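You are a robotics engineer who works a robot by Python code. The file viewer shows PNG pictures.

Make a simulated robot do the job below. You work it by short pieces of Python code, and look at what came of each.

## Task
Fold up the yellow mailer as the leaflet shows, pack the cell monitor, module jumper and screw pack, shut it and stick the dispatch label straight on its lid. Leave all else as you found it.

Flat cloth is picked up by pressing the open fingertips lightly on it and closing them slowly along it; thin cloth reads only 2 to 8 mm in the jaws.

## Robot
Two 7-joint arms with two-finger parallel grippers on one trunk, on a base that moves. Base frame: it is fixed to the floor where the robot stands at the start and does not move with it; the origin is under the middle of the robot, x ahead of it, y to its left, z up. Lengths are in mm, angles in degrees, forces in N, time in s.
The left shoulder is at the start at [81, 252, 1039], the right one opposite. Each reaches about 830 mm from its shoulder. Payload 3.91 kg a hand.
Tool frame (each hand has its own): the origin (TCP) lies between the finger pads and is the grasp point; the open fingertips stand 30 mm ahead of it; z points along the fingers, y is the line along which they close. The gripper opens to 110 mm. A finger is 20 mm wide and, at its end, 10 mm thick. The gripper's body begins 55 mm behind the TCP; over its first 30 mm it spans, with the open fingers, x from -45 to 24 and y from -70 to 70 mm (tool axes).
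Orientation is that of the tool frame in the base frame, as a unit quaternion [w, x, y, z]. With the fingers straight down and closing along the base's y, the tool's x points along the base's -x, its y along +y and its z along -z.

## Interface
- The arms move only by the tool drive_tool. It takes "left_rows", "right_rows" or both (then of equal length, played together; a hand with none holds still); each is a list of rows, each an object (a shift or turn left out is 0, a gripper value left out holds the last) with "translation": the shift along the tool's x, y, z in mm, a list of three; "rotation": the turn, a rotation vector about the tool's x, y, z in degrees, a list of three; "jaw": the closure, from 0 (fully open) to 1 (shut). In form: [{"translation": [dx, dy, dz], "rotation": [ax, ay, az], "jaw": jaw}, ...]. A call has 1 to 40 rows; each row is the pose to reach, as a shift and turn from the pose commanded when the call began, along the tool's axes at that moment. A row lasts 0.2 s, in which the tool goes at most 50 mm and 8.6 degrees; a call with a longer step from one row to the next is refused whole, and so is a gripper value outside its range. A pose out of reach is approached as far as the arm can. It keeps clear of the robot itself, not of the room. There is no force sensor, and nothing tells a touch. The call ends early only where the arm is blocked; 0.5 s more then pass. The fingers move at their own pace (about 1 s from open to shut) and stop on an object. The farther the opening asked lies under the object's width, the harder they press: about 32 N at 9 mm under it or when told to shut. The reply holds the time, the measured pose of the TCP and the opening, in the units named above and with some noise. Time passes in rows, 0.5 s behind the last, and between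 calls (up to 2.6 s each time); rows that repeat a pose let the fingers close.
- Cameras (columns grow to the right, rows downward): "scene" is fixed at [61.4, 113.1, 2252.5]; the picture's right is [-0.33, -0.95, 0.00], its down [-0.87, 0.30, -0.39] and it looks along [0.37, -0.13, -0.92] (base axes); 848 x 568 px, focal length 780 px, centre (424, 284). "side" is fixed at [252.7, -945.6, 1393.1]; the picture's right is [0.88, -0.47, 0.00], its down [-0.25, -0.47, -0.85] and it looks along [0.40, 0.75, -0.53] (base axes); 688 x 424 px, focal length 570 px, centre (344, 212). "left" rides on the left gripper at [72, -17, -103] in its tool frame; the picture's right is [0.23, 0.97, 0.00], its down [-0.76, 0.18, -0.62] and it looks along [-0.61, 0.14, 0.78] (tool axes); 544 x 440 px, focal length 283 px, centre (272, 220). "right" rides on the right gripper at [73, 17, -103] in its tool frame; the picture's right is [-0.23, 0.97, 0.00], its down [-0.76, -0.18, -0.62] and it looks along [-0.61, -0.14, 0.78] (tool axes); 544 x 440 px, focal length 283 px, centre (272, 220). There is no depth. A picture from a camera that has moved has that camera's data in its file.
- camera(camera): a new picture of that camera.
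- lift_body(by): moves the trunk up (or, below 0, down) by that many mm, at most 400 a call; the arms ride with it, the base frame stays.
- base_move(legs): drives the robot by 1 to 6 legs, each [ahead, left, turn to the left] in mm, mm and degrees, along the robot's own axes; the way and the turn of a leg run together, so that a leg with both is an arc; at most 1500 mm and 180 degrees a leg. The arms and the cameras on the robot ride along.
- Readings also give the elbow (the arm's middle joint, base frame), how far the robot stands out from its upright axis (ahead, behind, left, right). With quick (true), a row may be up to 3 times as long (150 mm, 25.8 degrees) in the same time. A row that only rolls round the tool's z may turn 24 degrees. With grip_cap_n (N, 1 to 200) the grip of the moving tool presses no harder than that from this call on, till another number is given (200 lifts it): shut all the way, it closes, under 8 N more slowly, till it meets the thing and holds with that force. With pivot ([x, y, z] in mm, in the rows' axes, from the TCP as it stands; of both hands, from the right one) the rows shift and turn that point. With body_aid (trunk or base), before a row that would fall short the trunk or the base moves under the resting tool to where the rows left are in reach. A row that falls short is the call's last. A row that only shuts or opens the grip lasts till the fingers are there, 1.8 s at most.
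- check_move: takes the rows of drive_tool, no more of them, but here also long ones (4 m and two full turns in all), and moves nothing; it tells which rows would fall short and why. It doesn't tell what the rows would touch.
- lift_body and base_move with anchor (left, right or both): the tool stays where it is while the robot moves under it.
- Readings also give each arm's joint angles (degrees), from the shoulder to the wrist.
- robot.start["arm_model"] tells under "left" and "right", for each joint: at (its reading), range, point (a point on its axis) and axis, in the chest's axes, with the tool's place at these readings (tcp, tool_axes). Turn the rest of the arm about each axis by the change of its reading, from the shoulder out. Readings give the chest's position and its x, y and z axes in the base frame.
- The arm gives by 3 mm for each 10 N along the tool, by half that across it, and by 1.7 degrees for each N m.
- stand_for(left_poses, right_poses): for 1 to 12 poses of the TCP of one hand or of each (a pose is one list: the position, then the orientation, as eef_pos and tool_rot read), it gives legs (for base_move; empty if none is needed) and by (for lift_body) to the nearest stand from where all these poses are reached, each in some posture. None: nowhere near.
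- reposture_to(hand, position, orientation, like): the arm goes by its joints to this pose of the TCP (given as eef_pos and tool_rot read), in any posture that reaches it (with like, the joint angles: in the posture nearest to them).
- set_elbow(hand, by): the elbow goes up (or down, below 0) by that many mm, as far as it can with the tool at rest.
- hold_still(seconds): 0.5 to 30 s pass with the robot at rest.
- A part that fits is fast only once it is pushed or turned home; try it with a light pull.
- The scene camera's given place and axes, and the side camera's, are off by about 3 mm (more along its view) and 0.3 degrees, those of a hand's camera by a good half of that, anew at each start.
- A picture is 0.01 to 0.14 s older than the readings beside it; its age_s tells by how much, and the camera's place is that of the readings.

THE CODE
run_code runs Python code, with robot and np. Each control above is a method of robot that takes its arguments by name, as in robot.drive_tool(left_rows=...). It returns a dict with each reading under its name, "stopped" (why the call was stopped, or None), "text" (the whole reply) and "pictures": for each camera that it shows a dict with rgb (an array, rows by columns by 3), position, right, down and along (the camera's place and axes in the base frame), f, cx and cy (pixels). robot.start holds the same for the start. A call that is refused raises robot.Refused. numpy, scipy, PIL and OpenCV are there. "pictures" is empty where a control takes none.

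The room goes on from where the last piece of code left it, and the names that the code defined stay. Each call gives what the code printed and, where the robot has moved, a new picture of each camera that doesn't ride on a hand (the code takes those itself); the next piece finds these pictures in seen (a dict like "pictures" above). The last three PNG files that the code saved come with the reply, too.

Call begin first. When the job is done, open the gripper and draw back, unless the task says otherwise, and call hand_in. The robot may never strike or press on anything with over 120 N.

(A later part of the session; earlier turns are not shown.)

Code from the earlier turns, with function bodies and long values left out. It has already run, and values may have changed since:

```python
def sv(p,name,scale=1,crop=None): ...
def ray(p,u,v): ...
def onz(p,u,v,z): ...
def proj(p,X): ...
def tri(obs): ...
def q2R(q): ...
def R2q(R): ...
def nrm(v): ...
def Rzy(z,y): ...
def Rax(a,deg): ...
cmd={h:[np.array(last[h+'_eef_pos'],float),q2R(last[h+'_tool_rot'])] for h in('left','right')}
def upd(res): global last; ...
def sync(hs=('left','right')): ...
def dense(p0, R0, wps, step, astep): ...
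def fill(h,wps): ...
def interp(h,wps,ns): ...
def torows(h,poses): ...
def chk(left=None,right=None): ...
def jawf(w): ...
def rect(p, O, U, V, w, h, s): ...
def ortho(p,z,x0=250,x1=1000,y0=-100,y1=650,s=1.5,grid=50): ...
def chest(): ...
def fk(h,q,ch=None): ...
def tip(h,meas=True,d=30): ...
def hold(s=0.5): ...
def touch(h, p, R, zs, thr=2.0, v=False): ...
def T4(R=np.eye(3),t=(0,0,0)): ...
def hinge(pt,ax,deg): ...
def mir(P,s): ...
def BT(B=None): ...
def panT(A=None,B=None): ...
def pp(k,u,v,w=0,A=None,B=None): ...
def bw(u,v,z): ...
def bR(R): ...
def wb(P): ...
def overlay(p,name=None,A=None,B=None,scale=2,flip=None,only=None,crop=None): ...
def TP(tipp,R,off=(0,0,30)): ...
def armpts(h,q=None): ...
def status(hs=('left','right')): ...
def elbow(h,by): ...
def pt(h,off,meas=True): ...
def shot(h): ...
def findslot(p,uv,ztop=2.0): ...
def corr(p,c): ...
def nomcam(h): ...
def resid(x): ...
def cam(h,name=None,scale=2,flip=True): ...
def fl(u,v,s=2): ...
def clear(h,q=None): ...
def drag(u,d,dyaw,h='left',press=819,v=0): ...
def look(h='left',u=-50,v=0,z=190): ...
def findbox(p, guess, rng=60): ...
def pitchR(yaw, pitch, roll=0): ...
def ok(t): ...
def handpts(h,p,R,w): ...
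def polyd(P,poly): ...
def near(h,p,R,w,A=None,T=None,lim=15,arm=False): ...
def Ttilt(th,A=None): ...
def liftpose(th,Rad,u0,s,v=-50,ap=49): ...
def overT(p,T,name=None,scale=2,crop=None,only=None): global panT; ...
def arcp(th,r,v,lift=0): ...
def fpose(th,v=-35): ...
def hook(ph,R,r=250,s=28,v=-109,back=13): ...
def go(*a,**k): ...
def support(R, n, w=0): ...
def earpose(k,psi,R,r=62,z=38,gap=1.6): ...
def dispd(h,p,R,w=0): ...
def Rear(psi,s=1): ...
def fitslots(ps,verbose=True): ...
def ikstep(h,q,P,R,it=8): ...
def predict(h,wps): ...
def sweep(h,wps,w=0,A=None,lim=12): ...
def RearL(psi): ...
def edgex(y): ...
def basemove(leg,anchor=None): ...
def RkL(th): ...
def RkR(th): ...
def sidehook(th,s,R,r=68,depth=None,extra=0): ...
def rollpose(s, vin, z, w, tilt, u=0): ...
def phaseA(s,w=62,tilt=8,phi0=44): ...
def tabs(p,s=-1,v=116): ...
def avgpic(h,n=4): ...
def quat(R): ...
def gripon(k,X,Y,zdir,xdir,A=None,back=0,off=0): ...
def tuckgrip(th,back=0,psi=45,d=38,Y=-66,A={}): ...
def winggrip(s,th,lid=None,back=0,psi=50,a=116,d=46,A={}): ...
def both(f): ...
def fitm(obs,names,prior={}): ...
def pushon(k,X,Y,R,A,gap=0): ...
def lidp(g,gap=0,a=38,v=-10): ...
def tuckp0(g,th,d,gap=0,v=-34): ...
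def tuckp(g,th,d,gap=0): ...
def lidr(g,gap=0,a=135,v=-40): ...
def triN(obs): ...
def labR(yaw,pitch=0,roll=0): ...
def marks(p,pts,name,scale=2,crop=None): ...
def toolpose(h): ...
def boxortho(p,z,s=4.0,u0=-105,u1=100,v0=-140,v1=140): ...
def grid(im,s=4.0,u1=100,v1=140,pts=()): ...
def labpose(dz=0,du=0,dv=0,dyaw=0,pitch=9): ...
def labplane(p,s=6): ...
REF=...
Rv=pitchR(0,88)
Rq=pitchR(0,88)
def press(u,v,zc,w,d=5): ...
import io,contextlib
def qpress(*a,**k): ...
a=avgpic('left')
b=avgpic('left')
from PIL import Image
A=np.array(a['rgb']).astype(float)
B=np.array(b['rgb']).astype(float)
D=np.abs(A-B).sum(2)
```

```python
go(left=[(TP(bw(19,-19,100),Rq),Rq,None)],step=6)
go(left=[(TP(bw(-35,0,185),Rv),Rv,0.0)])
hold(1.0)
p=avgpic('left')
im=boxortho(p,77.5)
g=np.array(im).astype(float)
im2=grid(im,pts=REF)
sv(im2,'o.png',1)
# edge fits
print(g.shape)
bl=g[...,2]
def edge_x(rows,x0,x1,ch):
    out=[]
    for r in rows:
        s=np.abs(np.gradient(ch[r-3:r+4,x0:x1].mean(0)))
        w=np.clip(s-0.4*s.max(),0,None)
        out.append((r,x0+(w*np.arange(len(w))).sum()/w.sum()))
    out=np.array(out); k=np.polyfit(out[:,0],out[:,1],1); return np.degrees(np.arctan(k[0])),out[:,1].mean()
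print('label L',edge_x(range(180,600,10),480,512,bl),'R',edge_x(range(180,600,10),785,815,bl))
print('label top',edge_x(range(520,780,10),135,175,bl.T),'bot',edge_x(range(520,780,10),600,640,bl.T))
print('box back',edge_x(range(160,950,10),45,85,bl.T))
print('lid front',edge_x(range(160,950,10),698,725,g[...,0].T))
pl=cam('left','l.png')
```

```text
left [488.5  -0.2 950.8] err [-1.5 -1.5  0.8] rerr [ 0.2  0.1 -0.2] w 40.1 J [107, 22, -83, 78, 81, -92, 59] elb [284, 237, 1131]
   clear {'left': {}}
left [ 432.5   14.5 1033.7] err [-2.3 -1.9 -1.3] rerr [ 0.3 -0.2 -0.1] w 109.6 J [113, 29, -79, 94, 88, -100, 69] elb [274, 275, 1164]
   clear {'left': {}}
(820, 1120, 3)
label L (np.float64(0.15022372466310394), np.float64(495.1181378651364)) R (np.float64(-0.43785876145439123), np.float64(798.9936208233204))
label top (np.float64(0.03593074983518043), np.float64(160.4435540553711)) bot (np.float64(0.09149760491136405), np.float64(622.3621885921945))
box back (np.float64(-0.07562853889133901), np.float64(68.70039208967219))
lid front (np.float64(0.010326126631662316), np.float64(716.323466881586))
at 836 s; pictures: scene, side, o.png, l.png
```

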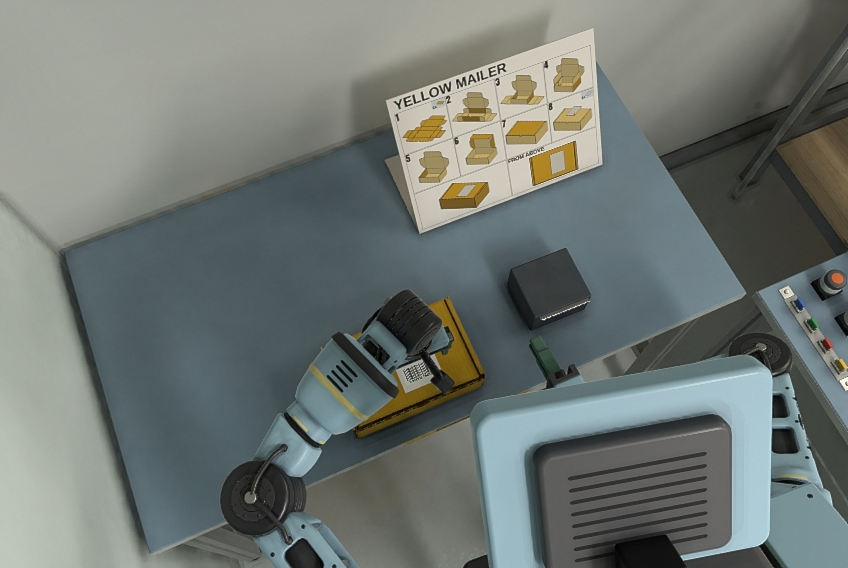

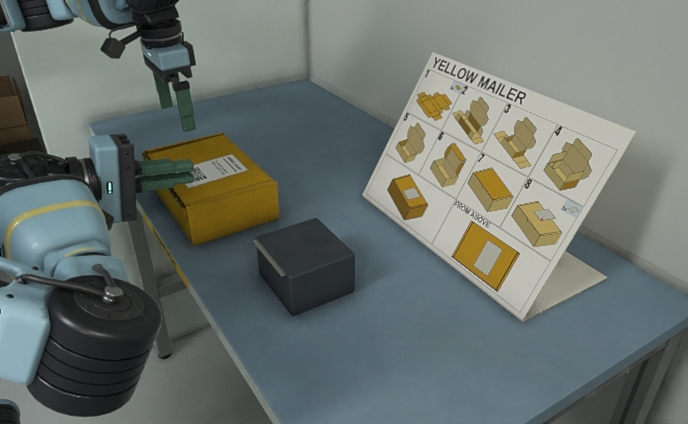

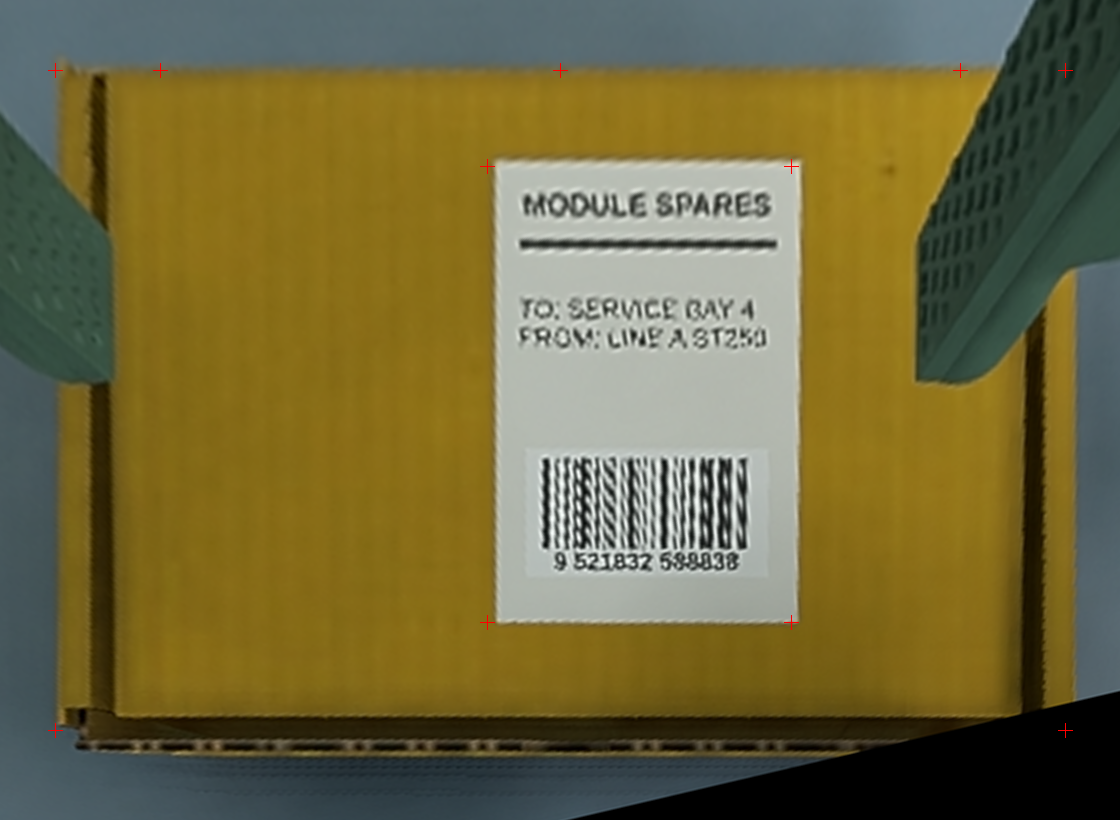

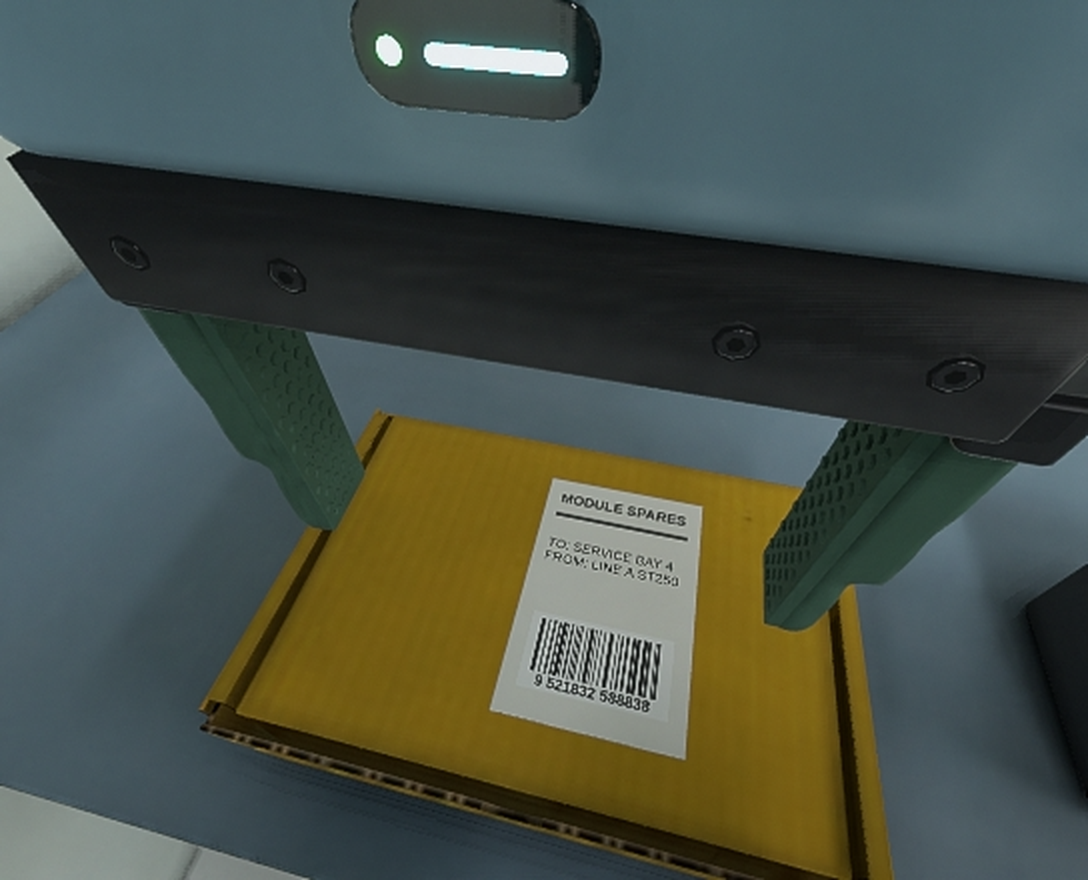

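```python
Pl,Rl=cmd['left'][0].copy(),cmd['left'][1].copy()
wl=[(Pl+np.array([0,0,50]),Rl,0.0),(Pl+np.array([-50,130,100]),Rl,0.0)]
print(chk(left=wl))
print(predict('left',wl))
Pr2,Rr2=cmd['right'][0].copy(),cmd['right'][1].copy()
wr=[(Pr2+np.array([-10,-30,70]),Rr2,0.0)]
print(chk(right=wr))
print(predict('right',wr))
```

```text
every row is in reach
({}, [121, 49, -71, 104, 99, -111, 61], array([ 204.,  370., 1203.]))
right hand would fall short: row 1 (row 1: joint 4 at its end (1 is at the shoulder); short by 9.0 mm and 0.0 degrees; the last pose is in reach with the trunk moved by 50.0 mm; with body_aid the robot looks for a place from which the rows are in reach)
({}, [92, 37, -83, 144, -8, -103, -9], array([ 229., -541., 1061.]))
at 836 s; pictures: scene, side
```

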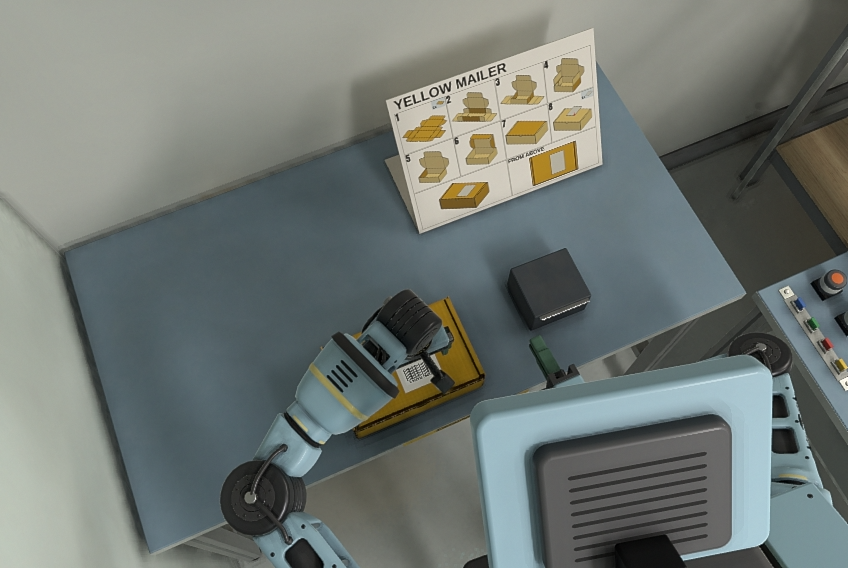

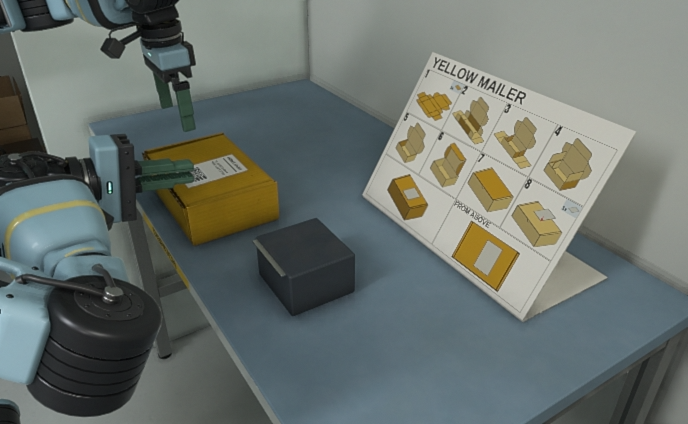

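```python
go(left=wl)
wr=[(Pr2+np.array([20,-20,110]),Rr2,0.0)]
print(chk(right=wr)); print(predict('right',wr))
go(right=wr)
hold(8)
status()
s=robot.camera(camera='scene')['pictures']['scene']['rgb']; sd=robot.camera(camera='side')['pictures']['side']['rgb']
s0=robot.start['pictures']['scene']['rgb']; sd0=robot.start['pictures']['side']['rgb']
Image.fromarray(np.hstack([s0,s])).save('cmp_scene.png')
Image.fromarray(np.hstack([sd0,sd])).save('cmp_side.png')
Image.fromarray(np.array(sd)[110:270,120:310]).resize((1140,960),Image.LANCZOS).save('z.png')
```

```text
left [ 383.2  144.4 1137. ] err [-1.6 -2.   2. ] rerr [ 0.1 -0.3 -0.2] w 109.6 J [128, 50, -82, 104, 102, -105, 61] elb [194, 376, 1234]
   clear {'left': {}}
every row is in reach
({}, [97, 35, -79, 140, 0, -100, -10], array([ 242., -532., 1092.]))
right [ 388.4 -218.4 1119.7] err [-2.6 -0.3  0.5] rerr [-0.3  0.3 -0.3] w 109.9 J [96, 35, -78, 140, 0, -101, -11] elb [244, -532, 1091]
   clear {'right': {}}
left [ 383.3  144.1 1136.9] err [-1.5 -2.3  1.9] rerr [ 0.3 -0.1 -0.1] w 109.6 J [129, 50, -83, 104, 103, -105, 61] elb [192, 375, 1234]
right [ 388.3 -218.4 1119.7] err [-2.7 -0.3  0.5] rerr [-0.2  0.2 -0.3] w 109.9 J [96, 35, -78, 140, 0, -101, -11] elb [244, -532, 1091]
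   clear {'left': {}, 'right': {}}
at 847 s; pictures: scene, side, cmp_scene.png, cmp_side.png, z.png
```

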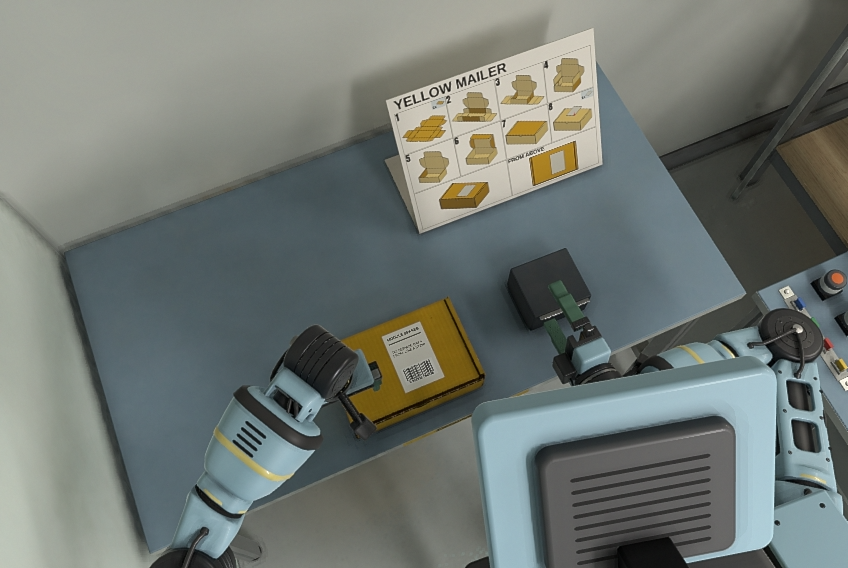

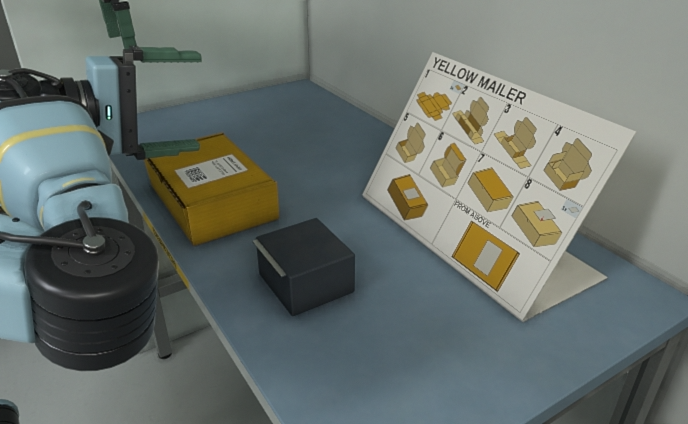

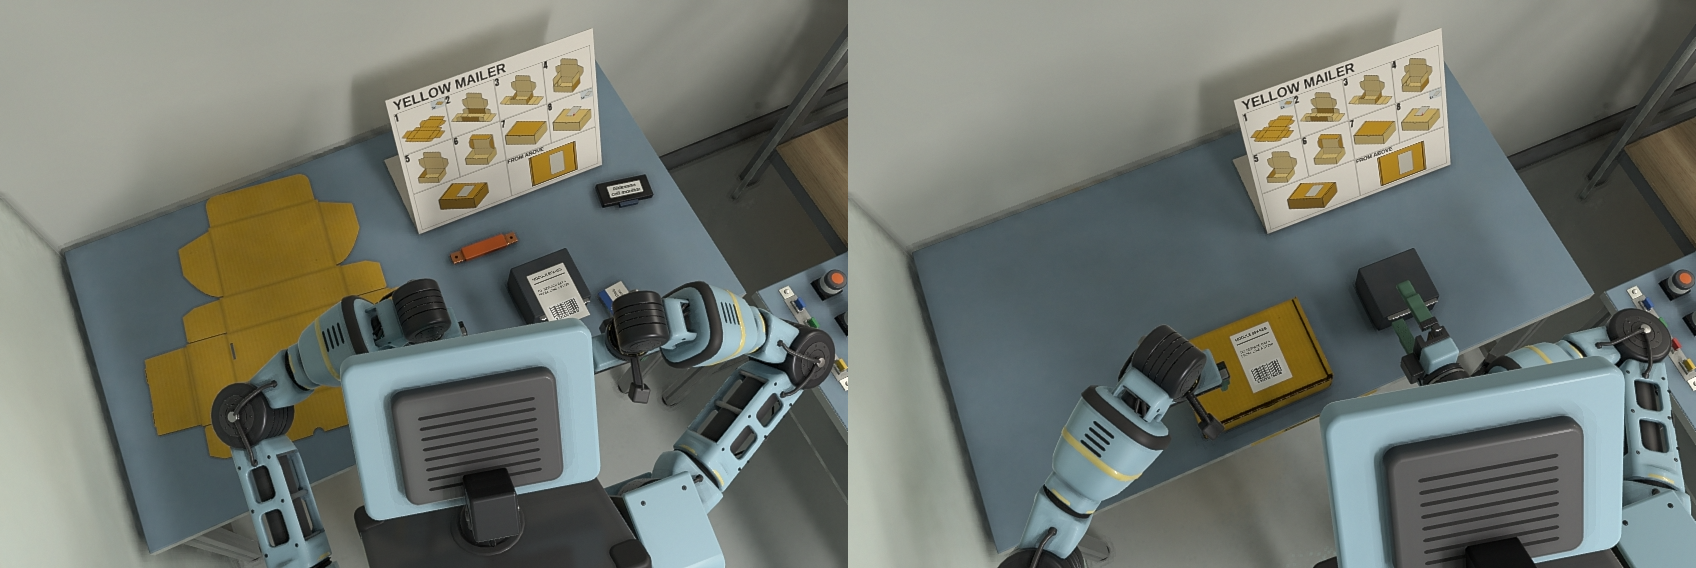

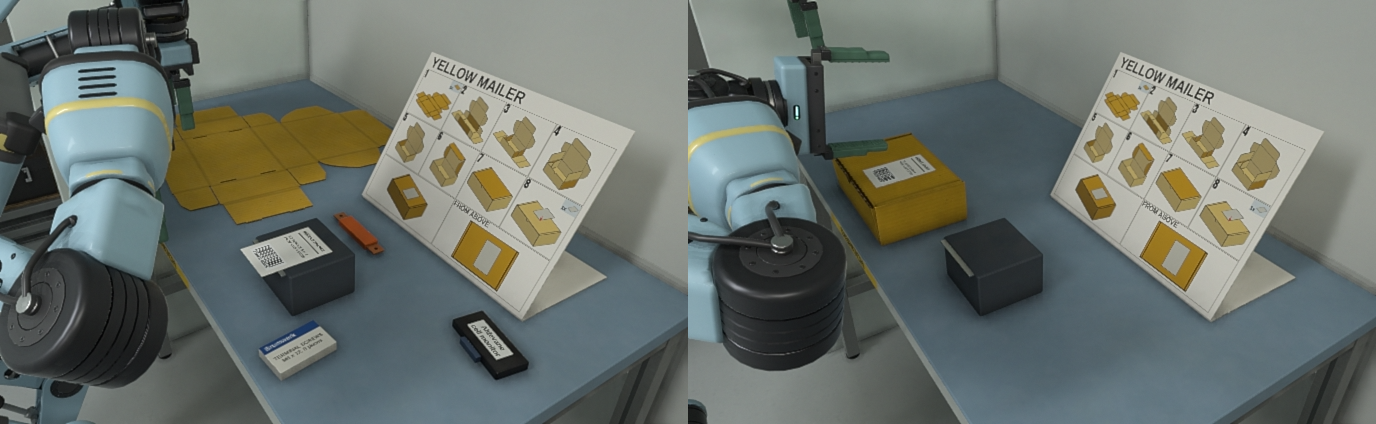

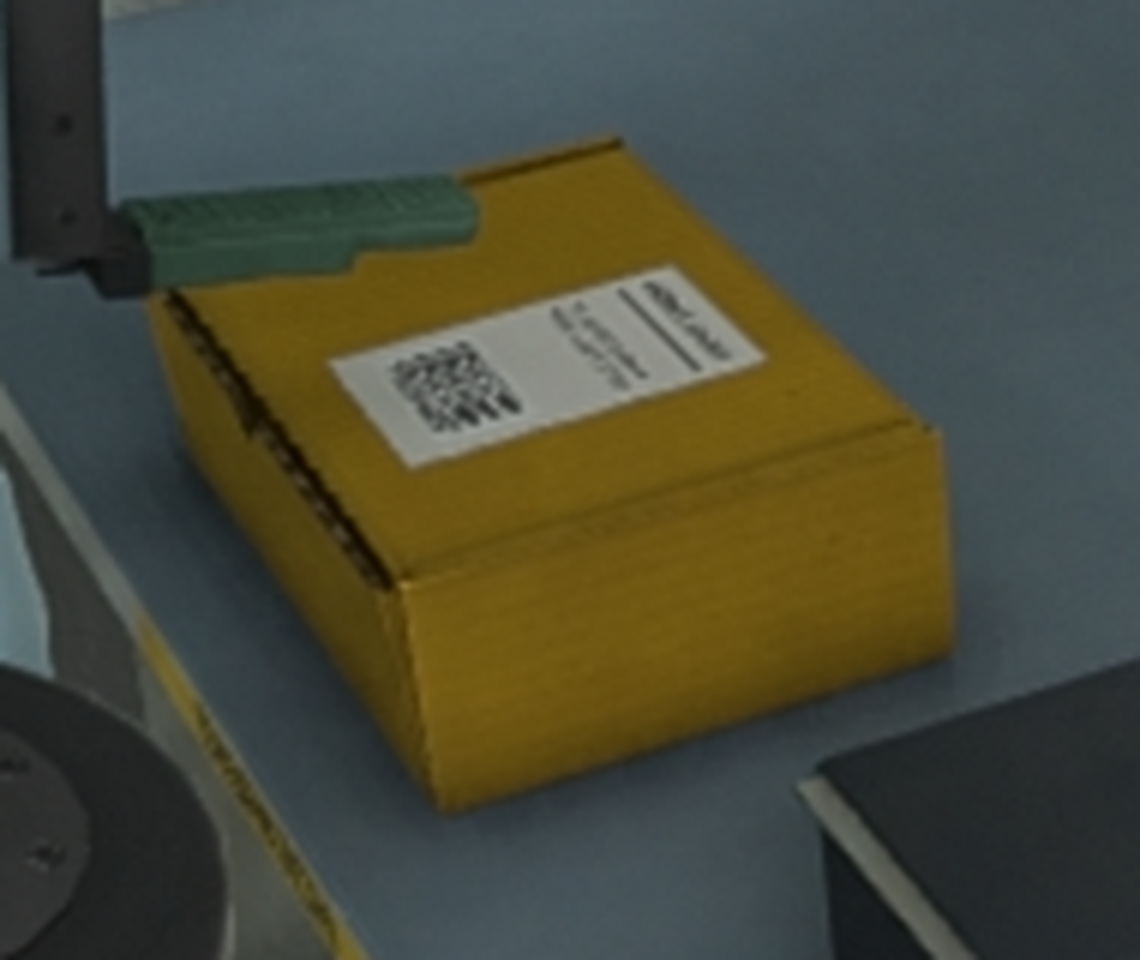

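Request:
hand_in()

```text
Handed in.
```

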